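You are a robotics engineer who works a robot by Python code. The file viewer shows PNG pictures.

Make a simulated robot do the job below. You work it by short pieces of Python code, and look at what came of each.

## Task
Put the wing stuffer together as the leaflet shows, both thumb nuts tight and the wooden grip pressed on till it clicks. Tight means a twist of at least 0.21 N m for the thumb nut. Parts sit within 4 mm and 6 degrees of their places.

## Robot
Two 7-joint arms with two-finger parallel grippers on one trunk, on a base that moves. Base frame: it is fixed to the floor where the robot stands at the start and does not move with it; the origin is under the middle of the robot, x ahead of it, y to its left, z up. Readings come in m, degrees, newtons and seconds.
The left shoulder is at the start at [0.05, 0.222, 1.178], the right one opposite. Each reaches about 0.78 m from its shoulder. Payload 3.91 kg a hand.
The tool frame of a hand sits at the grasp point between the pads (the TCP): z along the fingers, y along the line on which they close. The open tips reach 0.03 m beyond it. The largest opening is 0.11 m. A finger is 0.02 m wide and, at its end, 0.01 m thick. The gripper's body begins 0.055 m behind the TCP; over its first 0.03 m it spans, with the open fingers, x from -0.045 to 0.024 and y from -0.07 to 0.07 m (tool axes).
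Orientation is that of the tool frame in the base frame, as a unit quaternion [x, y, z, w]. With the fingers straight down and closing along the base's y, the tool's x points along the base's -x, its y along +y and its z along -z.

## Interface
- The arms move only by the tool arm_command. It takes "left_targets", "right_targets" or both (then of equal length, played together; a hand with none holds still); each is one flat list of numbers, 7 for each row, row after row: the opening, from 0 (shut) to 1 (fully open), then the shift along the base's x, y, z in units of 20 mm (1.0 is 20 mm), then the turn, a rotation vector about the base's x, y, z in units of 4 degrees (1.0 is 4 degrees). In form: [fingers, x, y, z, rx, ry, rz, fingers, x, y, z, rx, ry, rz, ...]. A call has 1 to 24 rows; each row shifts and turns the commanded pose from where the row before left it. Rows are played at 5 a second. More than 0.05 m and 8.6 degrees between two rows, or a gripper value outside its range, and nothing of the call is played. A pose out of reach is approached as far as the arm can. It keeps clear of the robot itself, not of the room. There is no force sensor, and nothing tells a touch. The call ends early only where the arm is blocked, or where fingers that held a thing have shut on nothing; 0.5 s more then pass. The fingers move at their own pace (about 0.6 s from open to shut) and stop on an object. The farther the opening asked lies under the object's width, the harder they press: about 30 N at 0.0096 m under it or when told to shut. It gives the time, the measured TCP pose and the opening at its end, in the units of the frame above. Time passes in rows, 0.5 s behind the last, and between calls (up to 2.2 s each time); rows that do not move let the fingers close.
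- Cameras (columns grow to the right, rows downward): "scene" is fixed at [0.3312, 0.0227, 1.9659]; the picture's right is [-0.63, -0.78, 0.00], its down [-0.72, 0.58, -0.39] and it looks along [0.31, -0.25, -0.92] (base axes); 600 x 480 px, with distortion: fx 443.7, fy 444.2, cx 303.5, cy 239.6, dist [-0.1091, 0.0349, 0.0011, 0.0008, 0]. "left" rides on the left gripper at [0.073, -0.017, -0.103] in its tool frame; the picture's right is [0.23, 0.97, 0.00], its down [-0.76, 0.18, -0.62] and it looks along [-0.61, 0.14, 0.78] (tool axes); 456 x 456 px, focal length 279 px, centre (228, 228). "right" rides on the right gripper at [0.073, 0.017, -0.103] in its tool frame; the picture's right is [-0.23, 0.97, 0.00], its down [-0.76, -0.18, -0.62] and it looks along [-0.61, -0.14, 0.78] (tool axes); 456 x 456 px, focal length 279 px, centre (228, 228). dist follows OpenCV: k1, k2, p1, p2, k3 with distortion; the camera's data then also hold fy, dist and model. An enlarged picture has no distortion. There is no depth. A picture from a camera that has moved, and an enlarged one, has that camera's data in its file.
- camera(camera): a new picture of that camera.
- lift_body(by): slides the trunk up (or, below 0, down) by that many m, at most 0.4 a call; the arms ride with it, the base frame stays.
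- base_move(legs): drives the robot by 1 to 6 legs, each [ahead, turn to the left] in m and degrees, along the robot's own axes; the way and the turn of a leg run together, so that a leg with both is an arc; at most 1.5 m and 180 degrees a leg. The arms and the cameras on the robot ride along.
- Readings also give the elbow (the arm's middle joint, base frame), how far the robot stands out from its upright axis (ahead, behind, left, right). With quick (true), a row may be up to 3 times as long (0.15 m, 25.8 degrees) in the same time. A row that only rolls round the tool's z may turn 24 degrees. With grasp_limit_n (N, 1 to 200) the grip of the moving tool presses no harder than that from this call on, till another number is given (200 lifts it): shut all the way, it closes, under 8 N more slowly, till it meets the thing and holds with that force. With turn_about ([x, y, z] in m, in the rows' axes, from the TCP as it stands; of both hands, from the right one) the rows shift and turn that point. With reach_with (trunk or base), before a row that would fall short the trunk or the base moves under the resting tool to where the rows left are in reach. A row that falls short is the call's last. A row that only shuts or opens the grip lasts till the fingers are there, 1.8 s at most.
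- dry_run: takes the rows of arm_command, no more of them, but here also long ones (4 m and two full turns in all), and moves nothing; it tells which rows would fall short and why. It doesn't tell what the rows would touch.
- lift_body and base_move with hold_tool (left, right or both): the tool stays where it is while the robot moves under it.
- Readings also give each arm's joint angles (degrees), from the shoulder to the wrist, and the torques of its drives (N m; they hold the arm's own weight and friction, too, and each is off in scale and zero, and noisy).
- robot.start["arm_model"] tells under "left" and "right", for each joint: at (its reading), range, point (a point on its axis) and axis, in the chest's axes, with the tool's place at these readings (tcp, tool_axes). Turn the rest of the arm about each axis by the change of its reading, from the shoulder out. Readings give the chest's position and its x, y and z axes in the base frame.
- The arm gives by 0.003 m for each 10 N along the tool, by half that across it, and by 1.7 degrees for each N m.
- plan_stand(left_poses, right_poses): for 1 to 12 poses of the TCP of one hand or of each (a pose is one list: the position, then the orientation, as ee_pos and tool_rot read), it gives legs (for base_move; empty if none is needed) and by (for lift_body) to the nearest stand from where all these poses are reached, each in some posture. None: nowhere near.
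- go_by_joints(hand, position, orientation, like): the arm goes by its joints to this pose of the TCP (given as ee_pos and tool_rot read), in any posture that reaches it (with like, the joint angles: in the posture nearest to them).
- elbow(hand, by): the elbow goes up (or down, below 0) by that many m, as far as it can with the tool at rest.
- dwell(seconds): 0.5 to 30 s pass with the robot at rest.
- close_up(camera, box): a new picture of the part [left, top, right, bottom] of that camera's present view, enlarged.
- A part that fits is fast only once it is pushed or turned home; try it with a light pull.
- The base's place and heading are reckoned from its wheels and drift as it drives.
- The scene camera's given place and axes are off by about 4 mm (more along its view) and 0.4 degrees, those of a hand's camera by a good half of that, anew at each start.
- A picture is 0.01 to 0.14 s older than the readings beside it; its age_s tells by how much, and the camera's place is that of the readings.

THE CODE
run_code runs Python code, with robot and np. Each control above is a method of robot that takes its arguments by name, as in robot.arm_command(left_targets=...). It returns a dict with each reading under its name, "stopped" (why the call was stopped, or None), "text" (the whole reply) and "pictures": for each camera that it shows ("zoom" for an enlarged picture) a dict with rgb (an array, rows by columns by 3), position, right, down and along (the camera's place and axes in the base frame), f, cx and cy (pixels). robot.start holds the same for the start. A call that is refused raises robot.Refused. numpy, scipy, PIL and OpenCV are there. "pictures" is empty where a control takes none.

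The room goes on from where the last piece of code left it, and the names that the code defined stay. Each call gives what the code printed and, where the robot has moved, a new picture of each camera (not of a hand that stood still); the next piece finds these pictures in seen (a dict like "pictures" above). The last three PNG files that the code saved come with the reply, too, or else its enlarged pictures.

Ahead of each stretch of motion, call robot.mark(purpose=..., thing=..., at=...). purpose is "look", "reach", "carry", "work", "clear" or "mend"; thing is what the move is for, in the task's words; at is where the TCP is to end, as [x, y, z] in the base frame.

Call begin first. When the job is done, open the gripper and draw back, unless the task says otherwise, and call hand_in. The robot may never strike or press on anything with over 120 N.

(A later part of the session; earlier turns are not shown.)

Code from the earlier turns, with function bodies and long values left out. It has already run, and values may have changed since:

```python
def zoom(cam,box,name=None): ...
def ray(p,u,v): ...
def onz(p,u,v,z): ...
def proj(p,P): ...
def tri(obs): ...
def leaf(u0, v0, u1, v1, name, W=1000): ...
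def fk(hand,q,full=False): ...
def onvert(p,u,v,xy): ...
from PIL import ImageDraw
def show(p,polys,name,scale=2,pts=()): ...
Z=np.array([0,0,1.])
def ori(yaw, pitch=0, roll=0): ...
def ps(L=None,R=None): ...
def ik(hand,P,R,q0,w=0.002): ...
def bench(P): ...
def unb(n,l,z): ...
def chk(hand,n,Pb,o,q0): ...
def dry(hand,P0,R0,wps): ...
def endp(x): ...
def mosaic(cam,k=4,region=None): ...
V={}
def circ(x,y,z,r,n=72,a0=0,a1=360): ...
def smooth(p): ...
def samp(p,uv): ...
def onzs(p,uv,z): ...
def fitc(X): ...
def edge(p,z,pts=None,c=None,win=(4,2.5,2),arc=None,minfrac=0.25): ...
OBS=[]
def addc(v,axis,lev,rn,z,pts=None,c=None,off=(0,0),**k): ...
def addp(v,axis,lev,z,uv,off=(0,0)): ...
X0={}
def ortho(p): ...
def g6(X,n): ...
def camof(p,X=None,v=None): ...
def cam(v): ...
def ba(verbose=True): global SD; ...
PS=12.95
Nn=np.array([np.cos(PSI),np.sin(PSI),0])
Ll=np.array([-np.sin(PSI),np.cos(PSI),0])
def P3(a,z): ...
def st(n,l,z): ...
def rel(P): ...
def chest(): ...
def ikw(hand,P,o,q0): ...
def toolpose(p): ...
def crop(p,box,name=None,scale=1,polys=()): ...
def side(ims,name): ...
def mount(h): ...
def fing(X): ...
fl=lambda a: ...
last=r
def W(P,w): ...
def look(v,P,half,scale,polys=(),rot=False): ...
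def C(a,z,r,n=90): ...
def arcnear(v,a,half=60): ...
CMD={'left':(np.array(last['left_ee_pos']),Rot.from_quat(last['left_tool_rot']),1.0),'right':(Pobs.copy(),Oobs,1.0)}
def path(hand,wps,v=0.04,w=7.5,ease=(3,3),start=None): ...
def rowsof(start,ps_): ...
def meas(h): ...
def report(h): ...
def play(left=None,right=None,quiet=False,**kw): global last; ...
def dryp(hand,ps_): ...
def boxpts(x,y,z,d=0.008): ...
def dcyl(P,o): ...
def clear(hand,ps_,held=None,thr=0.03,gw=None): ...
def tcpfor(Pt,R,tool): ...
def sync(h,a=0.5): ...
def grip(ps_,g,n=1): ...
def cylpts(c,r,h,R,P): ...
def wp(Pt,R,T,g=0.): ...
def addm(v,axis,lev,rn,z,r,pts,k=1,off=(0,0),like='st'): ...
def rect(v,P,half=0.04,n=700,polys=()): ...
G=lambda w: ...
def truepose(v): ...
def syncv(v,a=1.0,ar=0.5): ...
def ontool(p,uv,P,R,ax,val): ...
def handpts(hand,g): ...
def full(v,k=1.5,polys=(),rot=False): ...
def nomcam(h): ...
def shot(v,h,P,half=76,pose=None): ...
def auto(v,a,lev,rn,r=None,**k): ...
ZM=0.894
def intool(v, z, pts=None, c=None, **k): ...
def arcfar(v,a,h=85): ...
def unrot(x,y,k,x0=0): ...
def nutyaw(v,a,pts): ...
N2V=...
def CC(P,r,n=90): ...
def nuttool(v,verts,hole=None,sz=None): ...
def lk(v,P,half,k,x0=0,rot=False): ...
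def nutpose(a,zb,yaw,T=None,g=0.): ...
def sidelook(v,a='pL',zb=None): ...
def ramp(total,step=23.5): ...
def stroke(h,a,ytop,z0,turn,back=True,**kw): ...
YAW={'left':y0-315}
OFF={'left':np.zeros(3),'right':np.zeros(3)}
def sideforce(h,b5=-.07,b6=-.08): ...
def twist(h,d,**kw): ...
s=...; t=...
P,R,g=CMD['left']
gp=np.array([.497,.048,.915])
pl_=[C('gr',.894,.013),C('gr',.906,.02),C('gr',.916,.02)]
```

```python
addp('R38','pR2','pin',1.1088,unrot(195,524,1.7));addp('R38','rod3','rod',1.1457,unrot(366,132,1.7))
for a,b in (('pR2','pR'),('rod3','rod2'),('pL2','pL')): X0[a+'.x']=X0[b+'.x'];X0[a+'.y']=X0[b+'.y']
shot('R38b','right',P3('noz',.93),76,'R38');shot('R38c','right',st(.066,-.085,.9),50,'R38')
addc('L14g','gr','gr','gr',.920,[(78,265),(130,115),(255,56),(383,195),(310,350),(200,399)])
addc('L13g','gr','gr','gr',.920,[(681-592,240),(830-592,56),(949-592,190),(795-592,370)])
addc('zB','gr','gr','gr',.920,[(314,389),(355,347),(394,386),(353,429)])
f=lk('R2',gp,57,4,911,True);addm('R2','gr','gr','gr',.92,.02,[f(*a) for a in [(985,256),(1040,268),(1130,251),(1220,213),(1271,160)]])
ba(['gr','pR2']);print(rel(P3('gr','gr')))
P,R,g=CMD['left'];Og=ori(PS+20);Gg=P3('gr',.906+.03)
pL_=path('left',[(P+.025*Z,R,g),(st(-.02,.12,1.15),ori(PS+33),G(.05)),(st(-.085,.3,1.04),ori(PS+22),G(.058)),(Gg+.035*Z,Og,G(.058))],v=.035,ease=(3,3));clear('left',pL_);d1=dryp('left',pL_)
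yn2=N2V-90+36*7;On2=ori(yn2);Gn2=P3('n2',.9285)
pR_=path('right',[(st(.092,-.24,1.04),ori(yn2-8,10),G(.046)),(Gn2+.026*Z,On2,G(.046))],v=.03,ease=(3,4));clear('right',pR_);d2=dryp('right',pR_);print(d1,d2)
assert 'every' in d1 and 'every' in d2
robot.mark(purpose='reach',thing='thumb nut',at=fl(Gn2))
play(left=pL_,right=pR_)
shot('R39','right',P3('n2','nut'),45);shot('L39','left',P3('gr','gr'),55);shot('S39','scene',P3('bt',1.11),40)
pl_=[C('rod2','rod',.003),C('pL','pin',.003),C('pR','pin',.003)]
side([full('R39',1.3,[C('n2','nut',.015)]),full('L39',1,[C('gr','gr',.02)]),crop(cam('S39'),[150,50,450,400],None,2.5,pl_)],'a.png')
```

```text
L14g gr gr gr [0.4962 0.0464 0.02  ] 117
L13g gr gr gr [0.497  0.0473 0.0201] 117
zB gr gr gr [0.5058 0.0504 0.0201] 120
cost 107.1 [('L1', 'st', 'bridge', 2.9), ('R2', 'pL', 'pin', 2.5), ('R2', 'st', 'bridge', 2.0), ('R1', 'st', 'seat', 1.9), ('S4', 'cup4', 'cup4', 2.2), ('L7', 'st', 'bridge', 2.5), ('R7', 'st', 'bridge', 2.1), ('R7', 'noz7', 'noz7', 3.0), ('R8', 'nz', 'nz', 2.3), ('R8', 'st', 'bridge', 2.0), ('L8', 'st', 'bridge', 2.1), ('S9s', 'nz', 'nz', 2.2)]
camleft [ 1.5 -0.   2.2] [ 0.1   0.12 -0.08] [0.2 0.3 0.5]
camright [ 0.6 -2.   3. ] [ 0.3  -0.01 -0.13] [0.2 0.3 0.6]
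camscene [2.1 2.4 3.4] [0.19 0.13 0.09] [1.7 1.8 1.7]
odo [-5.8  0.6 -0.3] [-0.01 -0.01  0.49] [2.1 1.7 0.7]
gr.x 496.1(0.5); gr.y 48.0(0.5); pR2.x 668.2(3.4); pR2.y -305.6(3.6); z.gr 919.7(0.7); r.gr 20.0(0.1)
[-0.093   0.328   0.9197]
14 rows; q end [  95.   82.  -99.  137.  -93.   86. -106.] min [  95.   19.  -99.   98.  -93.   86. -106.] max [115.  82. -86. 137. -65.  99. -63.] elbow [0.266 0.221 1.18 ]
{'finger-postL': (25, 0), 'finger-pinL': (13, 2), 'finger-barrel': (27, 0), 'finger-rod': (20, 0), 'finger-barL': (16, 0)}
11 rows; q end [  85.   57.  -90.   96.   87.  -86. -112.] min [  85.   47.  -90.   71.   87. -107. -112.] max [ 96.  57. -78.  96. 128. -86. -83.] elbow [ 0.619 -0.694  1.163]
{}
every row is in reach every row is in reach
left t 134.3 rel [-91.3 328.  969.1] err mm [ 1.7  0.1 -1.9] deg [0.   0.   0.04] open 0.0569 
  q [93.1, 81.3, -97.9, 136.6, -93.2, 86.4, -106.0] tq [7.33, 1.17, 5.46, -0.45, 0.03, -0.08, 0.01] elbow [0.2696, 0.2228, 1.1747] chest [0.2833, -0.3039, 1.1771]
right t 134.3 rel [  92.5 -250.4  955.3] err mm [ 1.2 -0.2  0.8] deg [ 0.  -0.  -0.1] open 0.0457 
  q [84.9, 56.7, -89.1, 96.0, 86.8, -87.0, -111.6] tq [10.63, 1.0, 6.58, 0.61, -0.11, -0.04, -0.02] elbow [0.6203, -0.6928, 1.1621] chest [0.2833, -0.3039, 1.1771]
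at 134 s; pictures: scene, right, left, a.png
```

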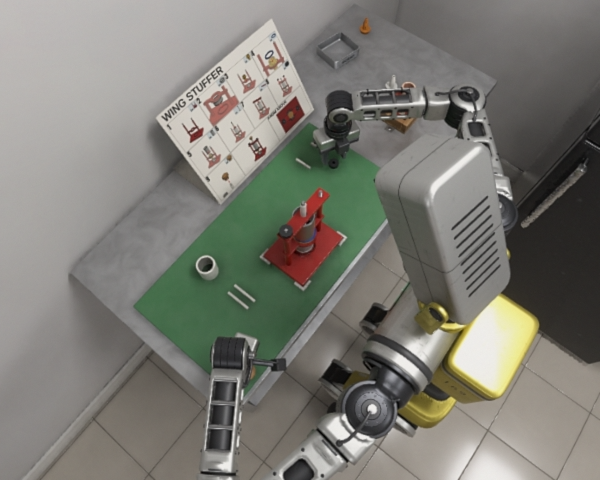

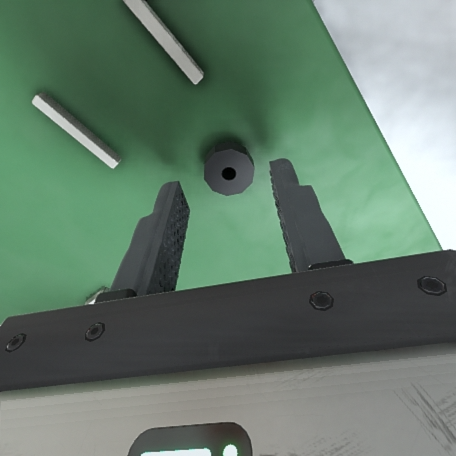

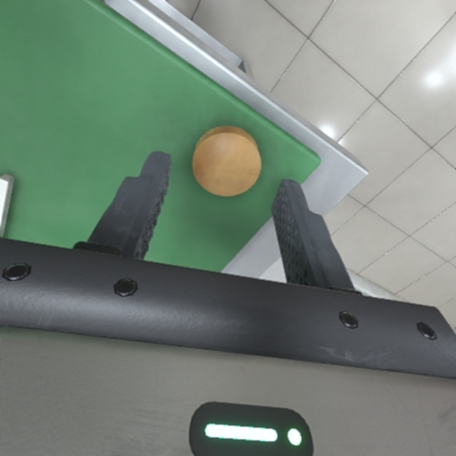

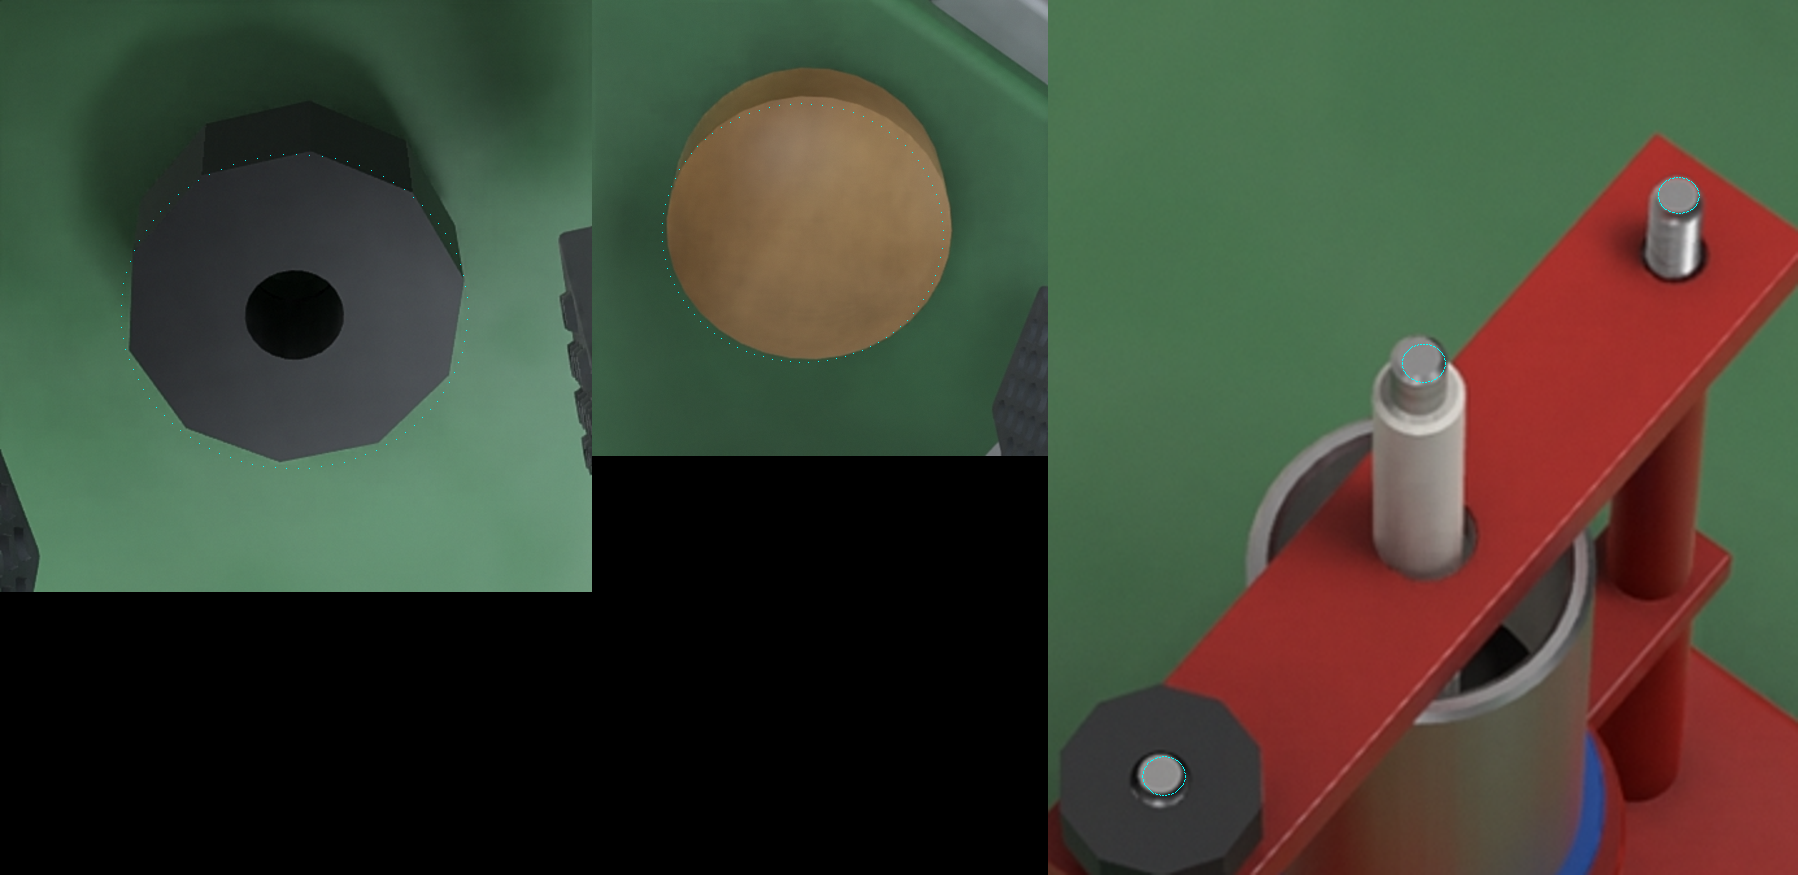

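```python
v39=np.array([(203,175),(310,151),(412,192),(463,275),(449,376),(379,443),(281,462),(186,429),(129,349),(134,252)])/1.3
addm('R39','n2','nut','nv',.909,.015,v39);auto('R39','n2','nut','nh',win=(6,3,2))
auto('S39','pR2','pin','pintop',win=(2.5,2));auto('S39','pL2','pin','pintop',win=(2.5,2));addp('S39','rod3','rod',1.1457,((1419-1048)/2.5+150,360/2.5+50))
auto('L39','gr','gr','gr',win=(10,4,2))
ba(['n2','pR2','pL2','rod3','nut']);print(rel(P3('pR2','pin')),rel(P3('rod3','rod')));syncv('R39',0,0)
P,R=truepose('R39');p0,r0,g=CMD['right'];CMD['right']=(p0+(P-p0)*[.8,.8,.3],r0,g)
Gn2=P3('n2',.9285)
play(right=grip(path('right',[(Gn2,On2,G(.044))],v=.018,ease=(2,2)),0.0),grasp_limit_n=200)
shot('R40','right',P3('n2','nut'),45);full('R40',1.5).save('a.png')
```

```text
R39 n2 nut nh [ 0.8056 -0.4743  0.0042] 120
S39 pR2 pin pintop [ 0.6687 -0.3048  0.0028] 45
S39 pL2 pin pintop [ 0.6473 -0.1922  0.003 ] 120
L39 gr gr gr [0.4949 0.0481 0.0202] 117
cost 115.9 [('L1', 'st', 'bridge', 2.9), ('R2', 'pL', 'pin', 2.6), ('R2', 'st', 'bridge', 2.0), ('R1', 'st', 'seat', 1.9), ('S4', 'cup4', 'cup4', 2.1), ('L7', 'st', 'bridge', 2.5), ('R7', 'st', 'bridge', 2.1), ('R7', 'noz7', 'noz7', 3.0), ('R8', 'nz', 'nz', 2.3), ('R8', 'st', 'bridge', 2.0), ('L8', 'st', 'bridge', 2.1), ('S9s', 'nz', 'nz', 2.2)]
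camleft [1.4 0.  2.2] [ 0.11  0.13 -0.08] [0.2 0.3 0.5]
camright [ 0.6 -2.   2.9] [ 0.31 -0.01 -0.12] [0.2 0.3 0.5]
camscene [2.3 2.1 3. ] [0.18 0.12 0.09] [1.7 1.8 1.6]
odo [-5.9  0.6 -0.2] [-0.01 -0.01  0.5 ] [2.1 1.7 0.7]
z.nut 909.0(0.6); n2.x 805.3(0.4); n2.y -474.2(0.4); pR2.x 668.8(0.4); pR2.y -304.7(0.4); rod3.x 660.4(0.4); rod3.y -249.8(0.5); pL2.x 647.2(0.3); pL2.y -192.2(0.3)
[-0.0036 -0.0545  1.1088] [0.0005 0.0009 1.1463]
true-cmd [ 0.5  0.7 -0.3] [-0.07 -0.03 -0.05] true-picpose [ 0.2 -0.3  0.8]
right t 136.1 rel [  91.1 -251.   929.8] err mm [-0.3 -0.8  1.3] deg [-0.11  0.04 -0.1 ] open 0.0277 
  q [83.5, 56.4, -91.9, 95.3, 85.7, -83.1, -111.7] tq [10.44, 1.41, 6.49, 0.64, -0.09, -0.05, -0.02] elbow [0.6201, -0.6921, 1.1561] chest [0.2833, -0.3039, 1.177]
at 136 s; pictures: scene, right, a.png
```

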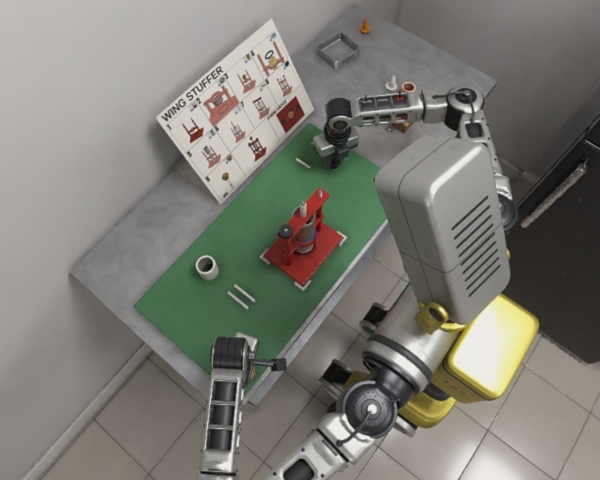

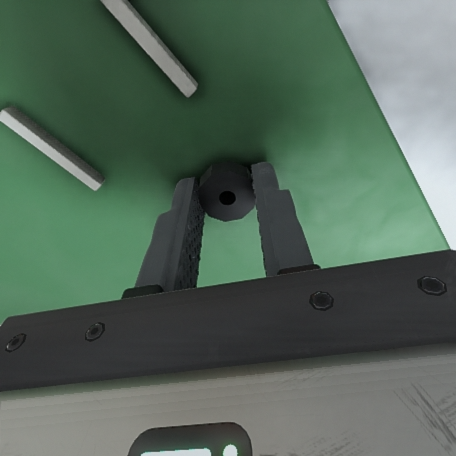

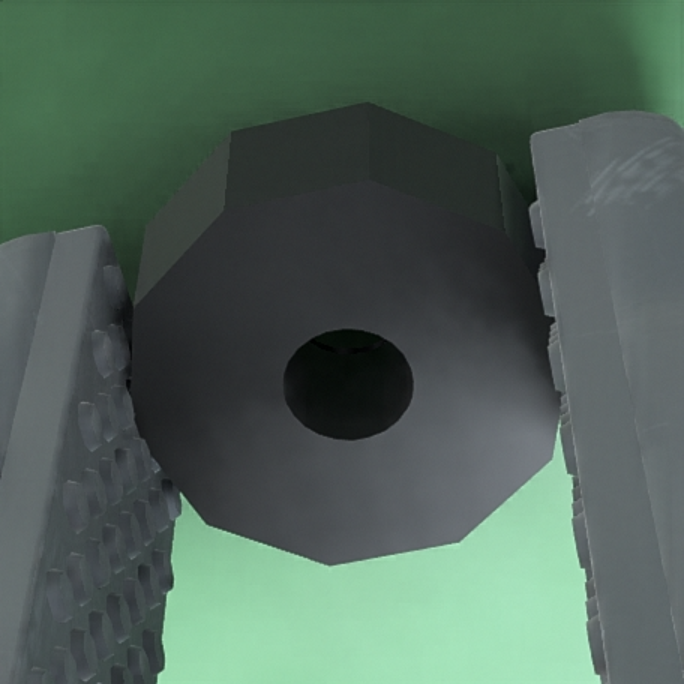

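```python
X0['pR2.x']=X0['pR.x'];X0['pR2.y']=X0['pR.y'];auto('S39','pR2','pin','pintop',win=(2.5,2))
ba(['pR2','pR.']);print(rel(P3('pR2','pin')))
nt=nuttool('R40',np.array([(225,208),(371,181),(503,230),(552,460),(460,542),(331,566),(206,524),(136,303)])/1.5)
c,_=intool('R40',nt[2],c=[nt[0],nt[1],.0043],win=(5,3,2))
P,R,_=CMD['right'];nutT=np.array([c[0],c[1],nt[2]+.016]);held=cylpts(P3('n2',ZM),.015,.015,R,P)
y0=PS+226;Oa=ori(y0)
w=[(P+.05*Z,R,0),(st(.065,-.19,1.11),ori(yn2+35),0),(st(.015,-.09,1.159),ori(y0-8),0),wp(P3('pR2',1.113),Oa,nutT)]
p=path('right',w,v=.03,ease=(3,6));clear('right',p,held,gw=.26);d=dryp('right',p);print(d)
print(dry('right',*CMD['right'][:2],[p[6][:2],p[-1][:2]]+[(p[-1][0]-.018*Z,ori(y0-a)) for a in range(0,341,20)]))
```

```text
S39 pR2 pin pintop [ 0.6741 -0.3092  0.003 ] 106
cost 113.4 [('L1', 'st', 'bridge', 2.9), ('R2', 'pL', 'pin', 2.6), ('R2', 'st', 'bridge', 2.0), ('R1', 'st', 'seat', 1.9), ('S4', 'cup4', 'cup4', 2.1), ('L7', 'st', 'bridge', 2.5), ('R7', 'st', 'bridge', 2.1), ('R7', 'noz7', 'noz7', 3.0), ('R8', 'nz', 'nz', 2.3), ('R8', 'st', 'bridge', 2.0), ('L8', 'st', 'bridge', 2.1), ('S9s', 'nz', 'nz', 2.2)]
camleft [1.4 0.  2.1] [ 0.11  0.13 -0.08] [0.2 0.3 0.5]
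camright [ 0.5 -2.   2.8] [ 0.3  -0.01 -0.13] [0.2 0.3 0.5]
camscene [2.2 2.2 2.8] [0.18 0.13 0.09] [1.7 1.8 1.6]
odo [-5.9  0.6 -0.2] [-0.01 -0.01  0.51] [2.1 1.7 0.7]
pR.x 673.8(0.3); pR.y -309.2(0.3); pR2.x 673.9(0.3); pR2.y -309.3(0.4)
[ 0.0003 -0.0601  1.109 ]
nut top in tool [-0.14  0.11 19.44] res [ 0.8 -0.9  0.3  0.1 -0.  -0.2  0.1 -0.2] vertex angle -17.686764638426958
in tool [-0.16  0.11  4.29] 120
16 rows; q end [ 105.   32.  -76.  106.  109. -107. -147.] min [  84.   32.  -91.   96.   86. -109. -147.] max [ 106.   57.  -76.  106.  109.  -84. -112.] elbow [ 0.666 -0.584  1.25 ]
{'finger-mat': (14, 0), 'held-mat': (10, 0), 'finger-pinR': (15, 15), 'held-pinR': (12, 14), 'finger-rod': (27, 15), 'held-barR': (23, 15), 'finger-barR': (27, 15), 'held-postR': (30, 15)}
every row is in reach
every row is in reach
at 136 s; pictures: scene
```

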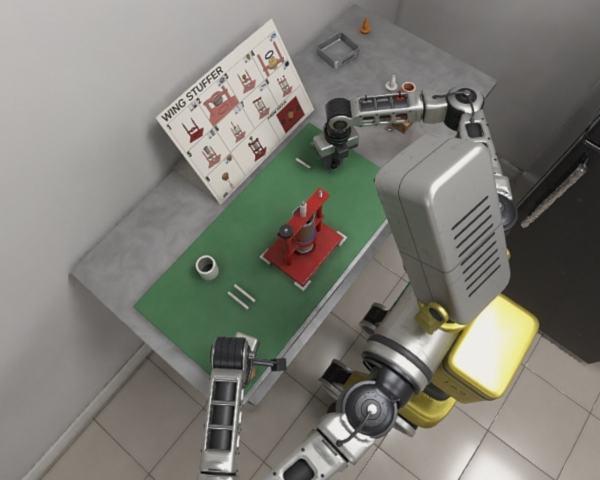

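```python
robot.mark(purpose='carry',thing='thumb nut',at=fl(P3('pR2',1.131)))
play(right=p)
V['R41']=mosaic('right',4,[114,0,456,228]);shot('S41','scene',P3('pR',1.11),40)
pl_=[C('rod3','rod',.003),C('pR2','pin',.003),C('pR2',1.0908,.005),C('bt','bt',.0218),C('pR2',1.129,.0043),C('pR2',1.129,.015)]
crop(cam('R41'),[600,0,1824,912],'a.png',1,pl_)
side([look('S41',P3('pR',1.11),90,3,pl_),look('S39',P3('pR',1.09),70,4)],'b.png')
```

```text
right t 139.7 rel [  -0.1  -61.1 1149.1] err mm [-0.5 -1.2  0.7] deg [-0.14  0.08 -0.13] open 0.0277 
  q [107.3, 32.8, -79.0, 105.9, 110.4, -105.2, -147.4] tq [10.07, -0.17, 6.0, -1.42, -0.16, 0.01, -0.06] elbow [0.666, -0.5859, 1.2587] chest [0.2833, -0.3039, 1.1768]
at 140 s; pictures: scene, right, a.png, b.png
```

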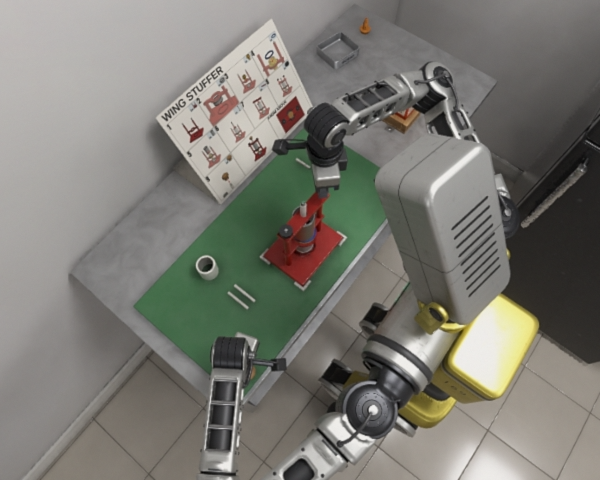

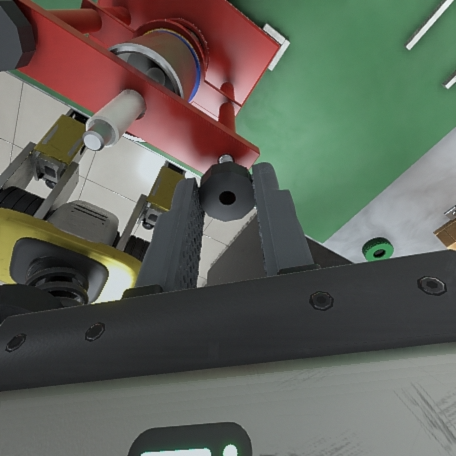

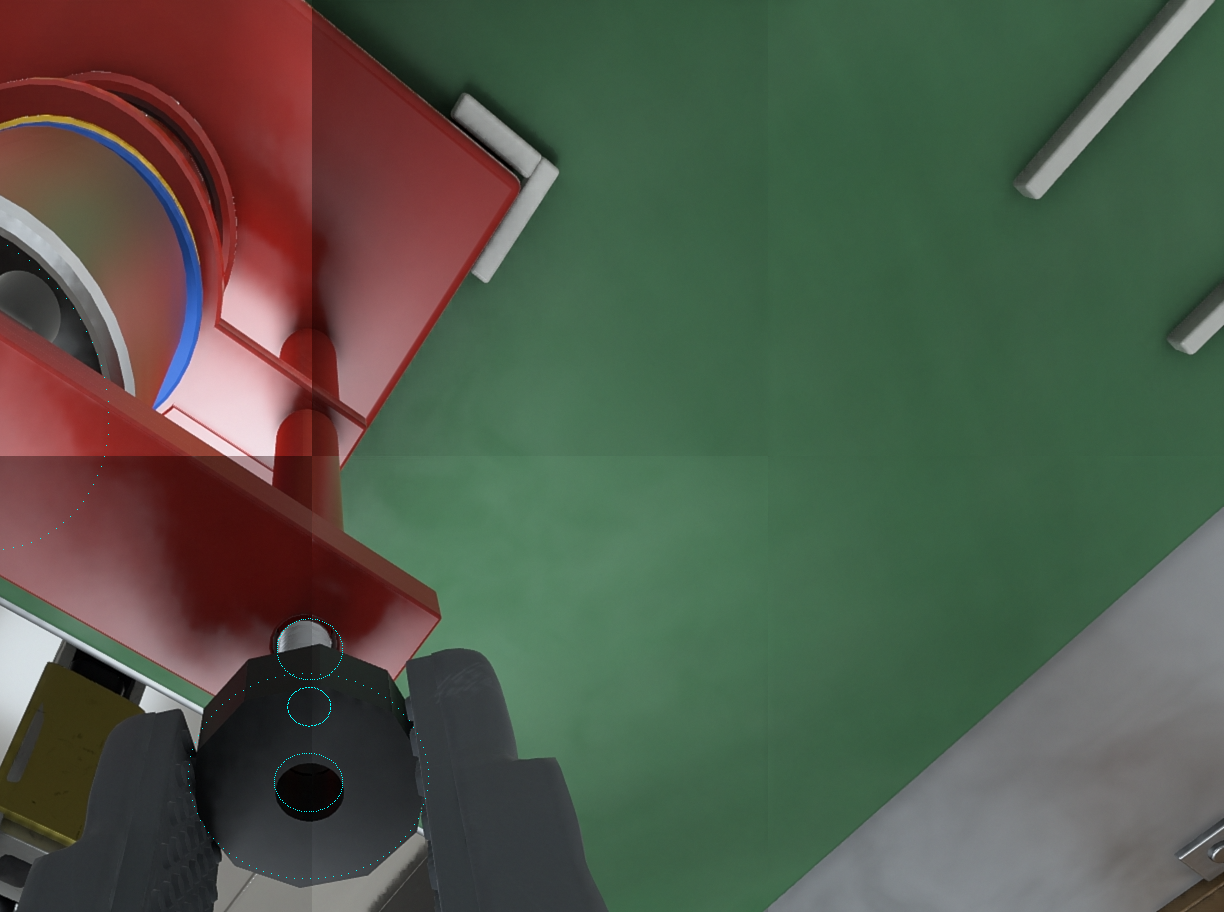

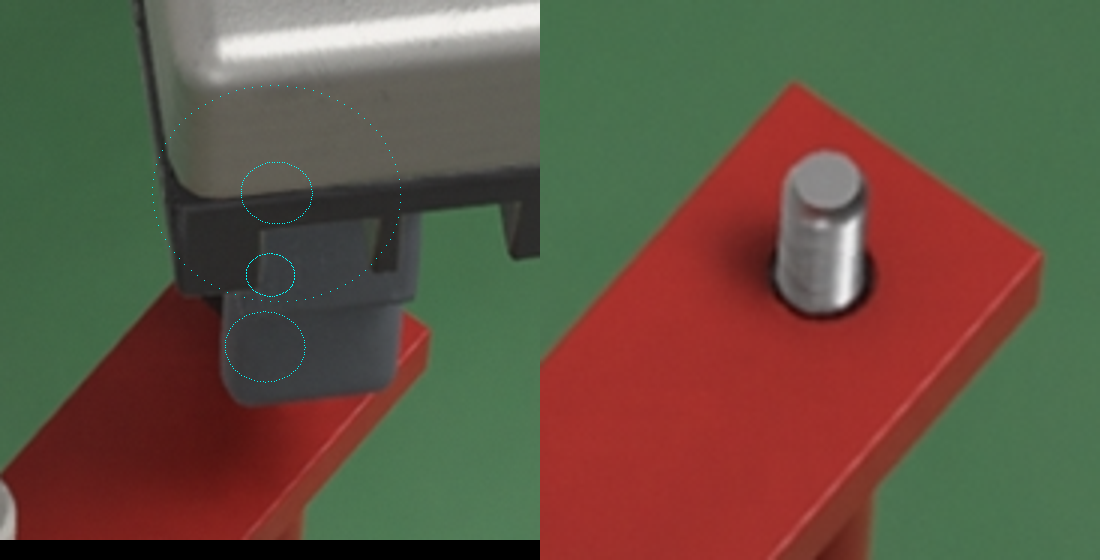

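```python
shot('R41r','right',P3('rod3','rod'),38,'R41')
addc('R41r','rod3','rod','rodtop',X0['z.rod'],c=[*P3('rod3',0)[:2],.0025],win=(25,12,5,3))
f=lk('S39',P3('pR',1.09),70,4,540);X0['cR.x'],X0['cR.y']=st(.015,-.075,0)[:2]
addp('S39','cR','btop',1.09,f(795,80));addp('R41','cR','btop',1.09,(1041,617))
e=OBS[-3][4];im=full('R41r',1.5,[C('rod3','rod',.0025)]);d=ImageDraw.Draw(im)
for x in e: d.point(tuple(x*1.5),fill='red')
im.save('a.png')
```

```text
R41r rod3 rod rodtop [ 0.661  -0.2493  0.003 ] 111
at 140 s; pictures: a.png
```

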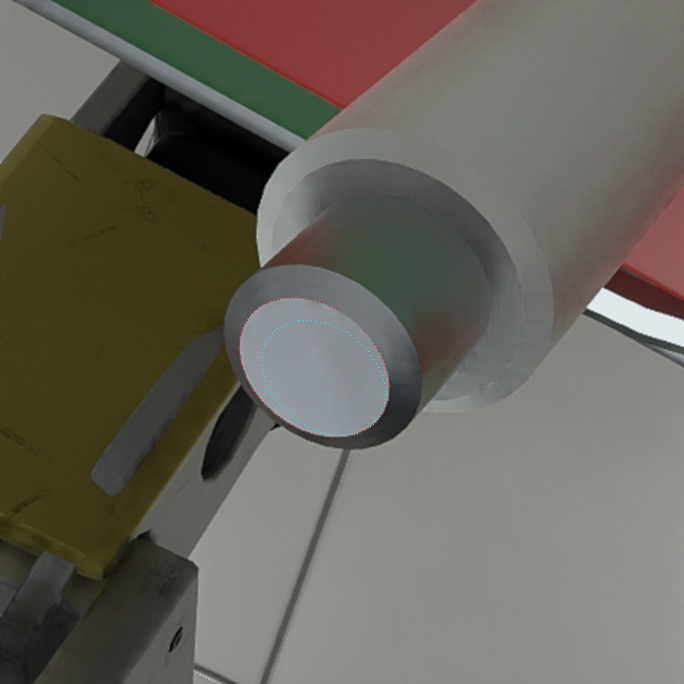

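```python
addc('R41','st','bridge','bro',.9867,c=[*P3('st',0)[:2],.0322],arc=(PS-70,PS+20),win=(4,3,2)) if False else None
ba(['rod3','cR','z.rod']);syncv('R41',0,0)
P,R=truepose('R41');print('nut bottom - pin top',(rel(P+R.apply(nutT))-rel(P3('pR2','pin')))*1000)
c,_=intool('R41',nt[2],c=[nt[0],nt[1],.0043],win=(5,3,2))
look('R41',P3('pR2',1.11),130,3,[C('pR2',1.0908,.004),C('pR2',1.088,.004),C('pR2',1.129,.0043)]).save('a.png')
```

```text
cost 115.1 [('L1', 'st', 'bridge', 2.9), ('R2', 'pL', 'pin', 2.6), ('R2', 'st', 'bridge', 2.0), ('R1', 'st', 'seat', 1.9), ('S4', 'cup4', 'cup4', 2.1), ('L7', 'st', 'bridge', 2.5), ('R7', 'st', 'bridge', 2.1), ('R7', 'noz7', 'noz7', 3.0), ('R8', 'nz', 'nz', 2.3), ('R8', 'st', 'bridge', 2.0), ('L8', 'st', 'bridge', 2.1), ('S9s', 'nz', 'nz', 2.2)]
camleft [1.4 0.  2.1] [ 0.11  0.13 -0.08] [0.2 0.3 0.5]
camright [ 0.5 -2.   2.8] [ 0.3  -0.   -0.13] [0.2 0.3 0.5]
camscene [2.3 2.2 3. ] [0.18 0.12 0.09] [1.7 1.8 1.6]
odo [-5.9  0.6 -0.2] [-0.01 -0.01  0.51] [2.1 1.7 0.7]
z.rod 1145.9(0.5); rod3.x 660.9(0.4); rod3.y -250.0(0.4); cR.x 691.7(0.4); cR.y -320.1(0.5)
true-cmd [-0.5 -1.3  1.6] [-0.03  0.13  0.01] true-picpose [ 0.3 -0.5  0.7]
nut bottom - pin top [-0.5554 -1.3228  5.6785]
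in tool [-0.16  0.11  4.28] 120
at 140 s; pictures: a.png
```

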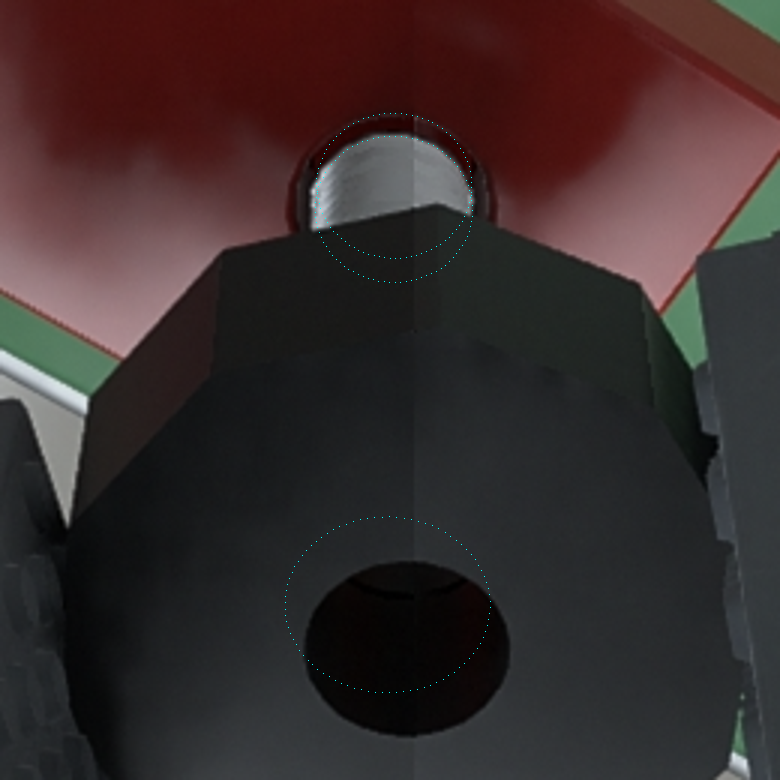

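```python
P,R=truepose('R41');p0,r0,g=CMD['right'];CMD['right']=(p0+(P-p0)*[.9,.9,.6],r0,g)
play(right=[nutpose('pR2',z,y0) for z in (1.112,1.1095,1.107,1.104,1.1015)])
print(sideforce('right',-.1,-.02))
shot('R42','right',P3('pR2',1.112),45);shot('R42r','right',P3('rod3','rod'),38,'R42')
side([full('R42',1.3,[C('pR2','pin',.003),C('cR','btop',.0005)]),full('R42r',1,[C('rod3','rod',.003)])],'a.png')
```

```text
right t 140.9 rel [   0.3  -60.  1138.3] err mm [-0.1 -0.1  1.4] deg [ 0.    0.   -0.03] open 0.0277 
  q [107.0, 33.3, -80.8, 107.2, 109.5, -103.1, -147.4] tq [9.8, 0.6, 5.54, -1.06, 0.17, -0.32, -0.01] elbow [0.6653, -0.5881, 1.2562] chest [0.2835, -0.3037, 1.1771]
[-1.5456 -1.1198]
at 141 s; pictures: scene, right, a.png
```

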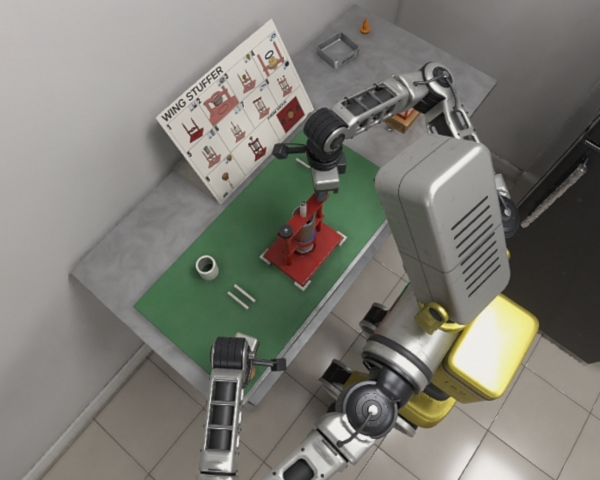

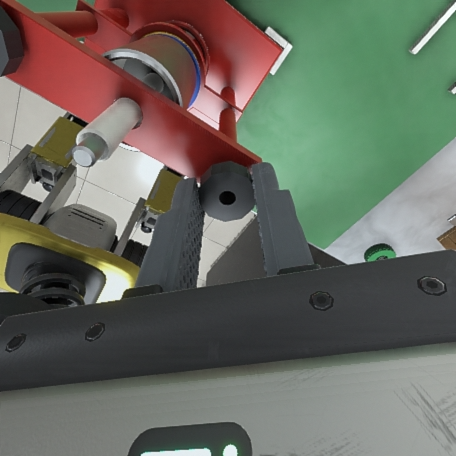

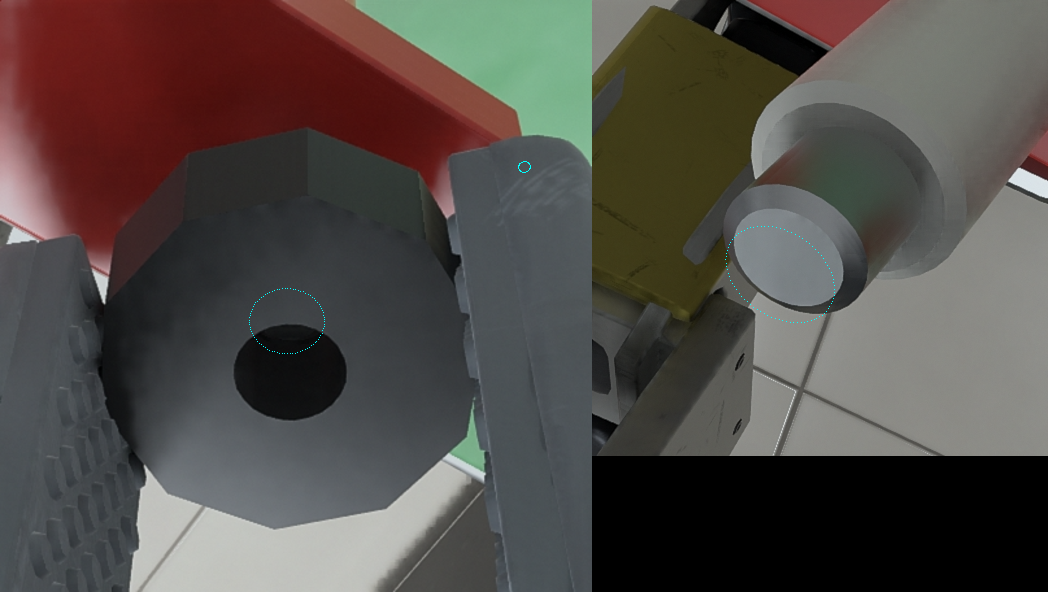

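```python
addc('R42r','rod3','rod','rodtop',X0['z.rod'],[(734-592,245),(780-592,209),(843-592,270),(803-592,306)])
ba(False);syncv('R42r',0,0)
P,R=truepose('R42r');print('nut bottom - pin top',(rel(P+R.apply(nutT))-rel(P3('pR2','pin')))*1000)
```

```text
R42r rod3 rod rodtop [ 0.6592 -0.2494  0.0031] 105
cost 115.9 [('L1', 'st', 'bridge', 2.9), ('R2', 'pL', 'pin', 2.6), ('R2', 'st', 'bridge', 2.0), ('R1', 'st', 'seat', 1.9), ('S4', 'cup4', 'cup4', 2.1), ('L7', 'st', 'bridge', 2.5), ('R7', 'st', 'bridge', 2.1), ('R7', 'noz7', 'noz7', 3.0), ('R8', 'nz', 'nz', 2.3), ('R8', 'st', 'bridge', 2.0), ('L8', 'st', 'bridge', 2.1), ('S9s', 'nz', 'nz', 2.2)]
camleft [1.4 0.  2.1] [ 0.11  0.13 -0.08] [0.2 0.3 0.5]
camright [ 0.5 -2.   2.8] [ 0.3  -0.01 -0.13] [0.2 0.3 0.5]
camscene [2.2 2.2 3.1] [0.18 0.12 0.09] [1.7 1.8 1.5]
odo [-5.9  0.6 -0.2] [-0.01 -0.01  0.5 ] [2.1 1.7 0.7]
true-cmd [-0.   0.   0.8] [-0.07  0.03  0.12] true-picpose [-0.4  0.1  0.7]
nut bottom - pin top [-0.1218 -0.027  -6.6181]
at 141 s; pictures: none, as the robot has not moved
```

```python
OFF['right']=.0002*Nn+.00015*Ll
sh=lambda a:(a[0]+OFF['right'],a[1],a[2])
play(right=[sh(nutpose('pR2',z,y0)) for z in (1.0985,1.0955,1.0935)]);print(sideforce('right',-.1,-.02))
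robot.mark(purpose='work',thing='thumb nut',at=fl(P3('pR2',1.126)))
play(right=[sh(nutpose('pR2',1.0935-.0004*a/324,y0-a)) for a in ramp(324)]);YAW['right']=y0-324;print(sideforce('right',-.1,-.02))
shot('R43','right',P3('pR2',1.11),45);full('R43',1.3,[C('pR2','pin',.003)]).save('a.png')
```

```text
right t 141.8 rel [   1.2  -60.5 1132.5] err mm [ 0.7 -0.7  3.6] deg [ 0.    0.   -0.03] open 0.0277 
  q [106.3, 33.4, -81.0, 107.5, 108.8, -102.6, -147.3] tq [7.72, -0.37, 4.05, -0.57, -0.08, 0.02, 0.0] elbow [0.6614, -0.589, 1.2557] chest [0.2831, -0.3039, 1.1772]
[-0.057   0.2021]
right t 145.3 rel [   1.5  -58.9 1130.5] err mm [1.1 0.9 2. ] deg [ 0.    0.   -0.17] open 0.0277 
  q [142.7, 25.7, -125.3, 107.8, 133.6, -73.5, 159.9] tq [7.75, -0.67, 3.44, -2.7, 0.04, 0.05, 0.03] elbow [0.5868, -0.5732, 1.3905] chest [0.2839, -0.3032, 1.1773]
[-0.4453  0.6117]
at 145 s; pictures: scene, right, a.png
```

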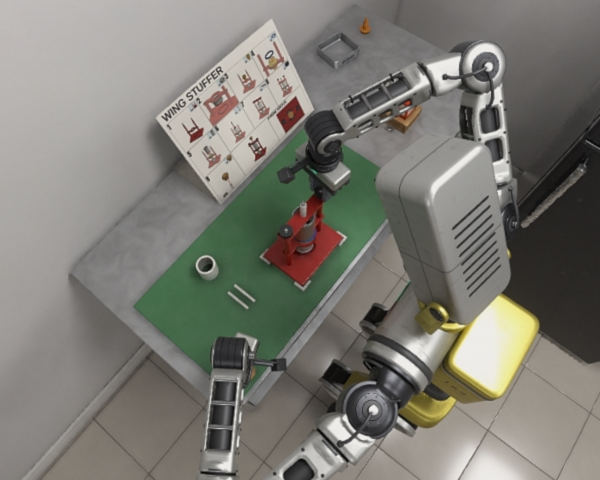

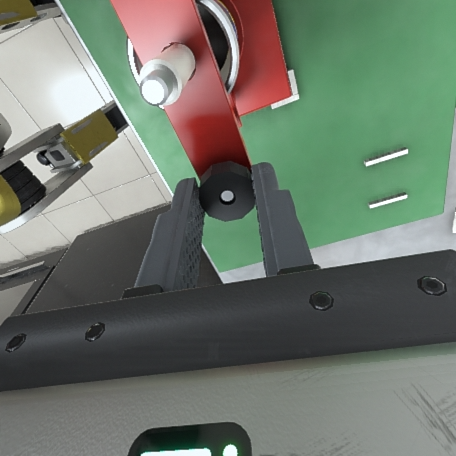

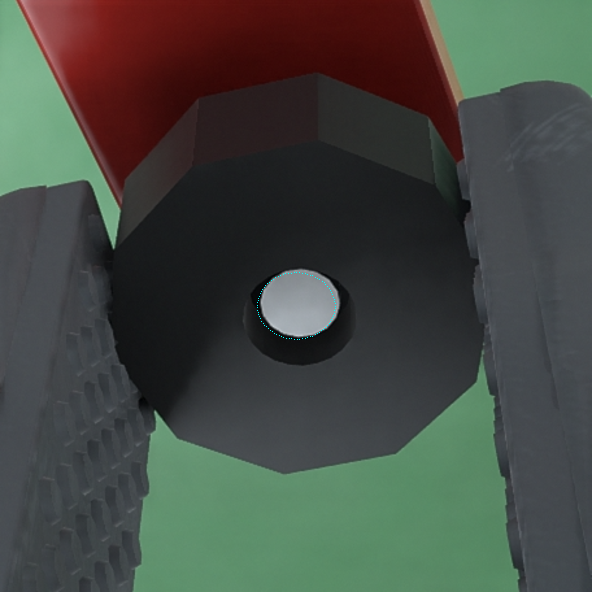

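```python
ims=[]
for i,z0 in enumerate((1.1285,1.1275,1.127)):
    stroke('right','pR2',y0,z0,324,grasp_limit_n=15);F=sideforce('right',-.1,-.02);print(F)
    shot('R44','right',P3('pR2',1.11),45);ims.append(full('R44',1))
    if last['stopped'] or abs(last['right_joint torques'][6])>.17 or np.linalg.norm(F)>6: break
side(ims,'a.png')
```

```text
regrip opening 0.0282 tq7 -0.05 q7 -147.0
right t 153.4 rel [   1.4  -59.7 1128.5] err mm [0.9 0.3 1.1] deg [-0.09 -0.06 -0.49] open 0.0282 
  q [141.9, 26.2, -124.5, 108.1, 132.6, -73.9, 160.9] tq [8.89, -0.7, 4.98, -2.84, 0.61, 0.17, -0.01] elbow [0.5894, -0.5763, 1.3856] chest [0.2841, -0.3044, 1.1767]
[-2.6498  2.3856]
regrip opening 0.0282 tq7 0.0 q7 -146.7
right t 161.3 rel [   0.9  -61.4 1127.1] err mm [ 0.4 -1.5  0.7] deg [-0.25 -0.04 -0.33] open 0.0281 
  q [141.7, 26.2, -124.6, 108.3, 132.4, -73.6, 161.1] tq [8.84, -0.36, 5.15, -2.78, 0.53, 0.09, 0.01] elbow [0.5856, -0.574, 1.3902] chest [0.2841, -0.3035, 1.1793]
[-2.4861  1.871 ]
regrip opening 0.0275 tq7 0.03 q7 -146.7
right t 169.6 rel [   0.4  -60.1 1125.2] err mm [-0.1 -0.1 -0.7] deg [-0.09 -0.06 -0.58] open 0.0278 
  q [140.3, 27.0, -123.0, 108.4, 131.0, -74.5, 162.2] tq [9.1, -0.54, 4.96, -2.71, 0.45, 0.24, 0.04] elbow [0.5923, -0.5782, 1.3809] chest [0.2857, -0.3047, 1.1781]
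[-1.8493  2.2736]
at 170 s; pictures: scene, right, a.png
```

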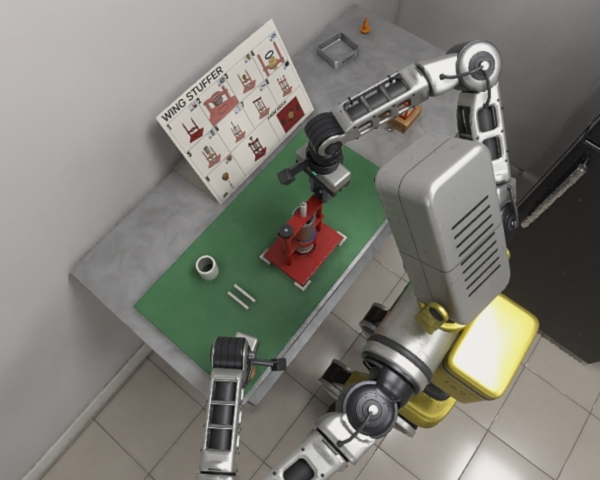

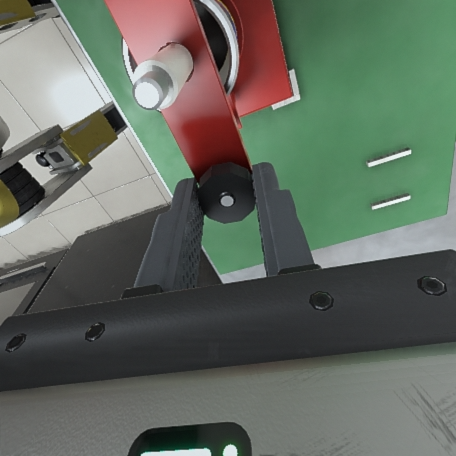

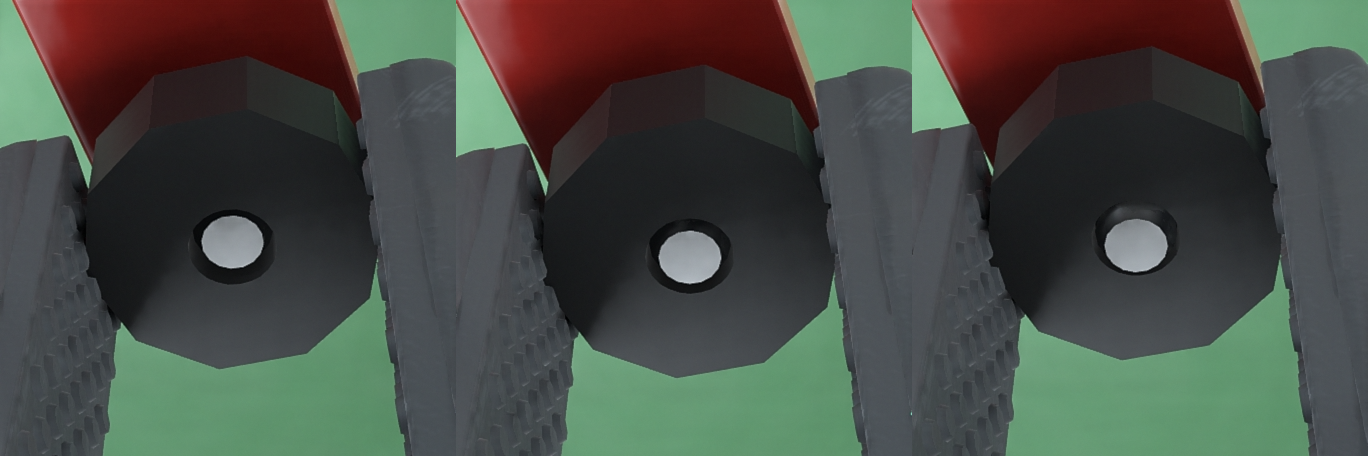

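```python
stroke('right','pR2',y0-72,1.127,135,grasp_limit_n=200)
t=last['right_joint torques'][6]
for i in range(12):
    if t>0.34: break
    t,s=twist('right',9 if t<0.1 else 4)
    if s: break
shot('R45','right',P3('pR2',1.11),45);full('R45',1.3).save('a.png')
```

```text
regrip opening 0.0278 tq7 0.02 q7 -76.8
right t 175.7 rel [   1.7  -60.3 1126.7] err mm [ 1.2 -0.3  0.2] deg [-0.11 -0.12 -0.15] open 0.0278 
  q [124.5, 33.0, -103.7, 108.5, 118.9, -87.1, 53.7] tq [11.64, 0.7, 7.25, -3.27, -0.2, -0.16, 0.0] elbow [0.635, -0.5949, 1.3195] chest [0.2857, -0.3045, 1.1781]
yaw 23 tq7 0.09 lag 0.12 open 0.0278 q7 62 [0.4 0.1]
yaw 14 tq7 0.17 lag 0.30 open 0.0278 q7 70 [ 0.6 -0.3]
yaw 10 tq7 0.24 lag 0.60 open 0.0278 q7 74 [ 0.6 -0. ]
yaw 6 tq7 0.32 lag 0.82 open 0.0278 q7 77 [0.1 0.3]
yaw 2 tq7 0.38 lag 0.46 open 0.0279 q7 81 [0.2 1.1]
at 178 s; pictures: scene, right, a.png
```

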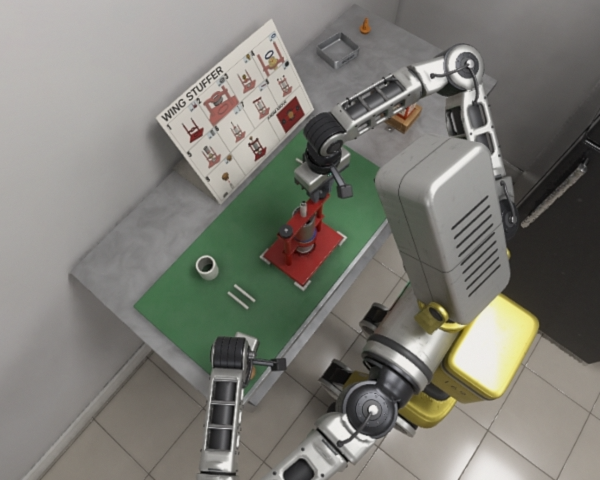

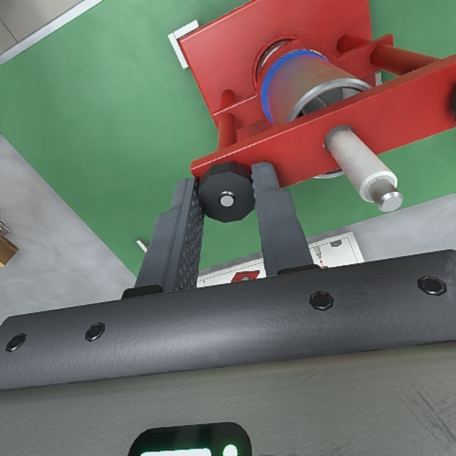

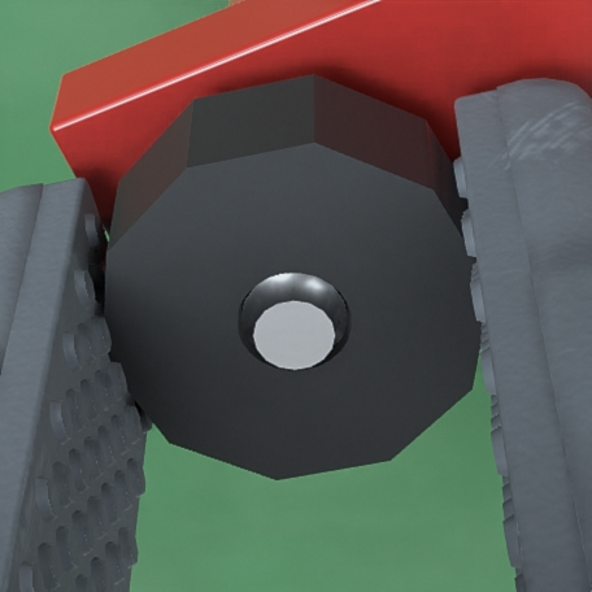

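```python
shot('L46','left',P3('gr','gr'),55);auto('L46','gr','gr','gr',win=(12,5,2))
P,R,g=CMD['right'];s0=(P,R,G(.046))
a=np.radians(68);Pw=st(-.22*np.cos(a),-.22*np.sin(a),1.175);Ow2=ori(PS+68,38)
pR_=path('right',[(P+.03*Z,R,s0[2]),(st(-.025,-.125,1.172),ori(PS+22,14),G(.055)),(Pw,Ow2,G(.06))],v=.03,w=8.2,ease=(3,3),start=s0);clear('right',pR_);d=dryp('right',[s0]+pR_);print(d)
assert 'every' in d
robot.mark(purpose='clear',thing='thumb nut',at=fl(Pw))
play(right=[s0]+pR_)
shot('R47','right',P3('st',1.125),45);shot('S47','scene',P3('bt',1.11),40);shot('L47','left',P3('gr','gr'),55)
pl_=[C('rod3','rod',.003),C('pL2','pin',.003),C('pR2','pin',.003)]
side([full('R47',1.7,pl_,True),crop(cam('S47'),[150,50,450,400],None,2.2,pl_),full('L47',.8,[C('gr','gr',.02)])],'a.png')
```

```text
L46 gr gr gr [0.4957 0.048  0.02  ] 116
14 rows; q end [132.  92. -95. 132. 128. -82. -18.] min [ 129.   32. -107.  106.  114.  -89.  -18.] max [134.  92. -94. 133. 128. -81.  82.] elbow [ 0.47  -0.795  1.183]
{'finger-postR': (26, 0), 'finger-pinR': (19, 0), 'finger-barrel': (25, 0), 'finger-rod': (13, 0), 'finger-barR': (15, 0)}
every row is in reach
right t 182.6 rel [ -82.  -203.3 1175.5] err mm [0.4 0.6 0.5] deg [ 0.   -0.09 -0.42] open 0.0585 
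  q [128.8, 91.8, -91.5, 132.0, 128.2, -81.4, -17.4] tq [3.09, -3.7, 4.44, -1.83, 0.07, 0.56, -0.06] elbow [0.4686, -0.795, 1.1822] chest [0.2855, -0.3045, 1.1774]
at 183 s; pictures: scene, right, a.png
```

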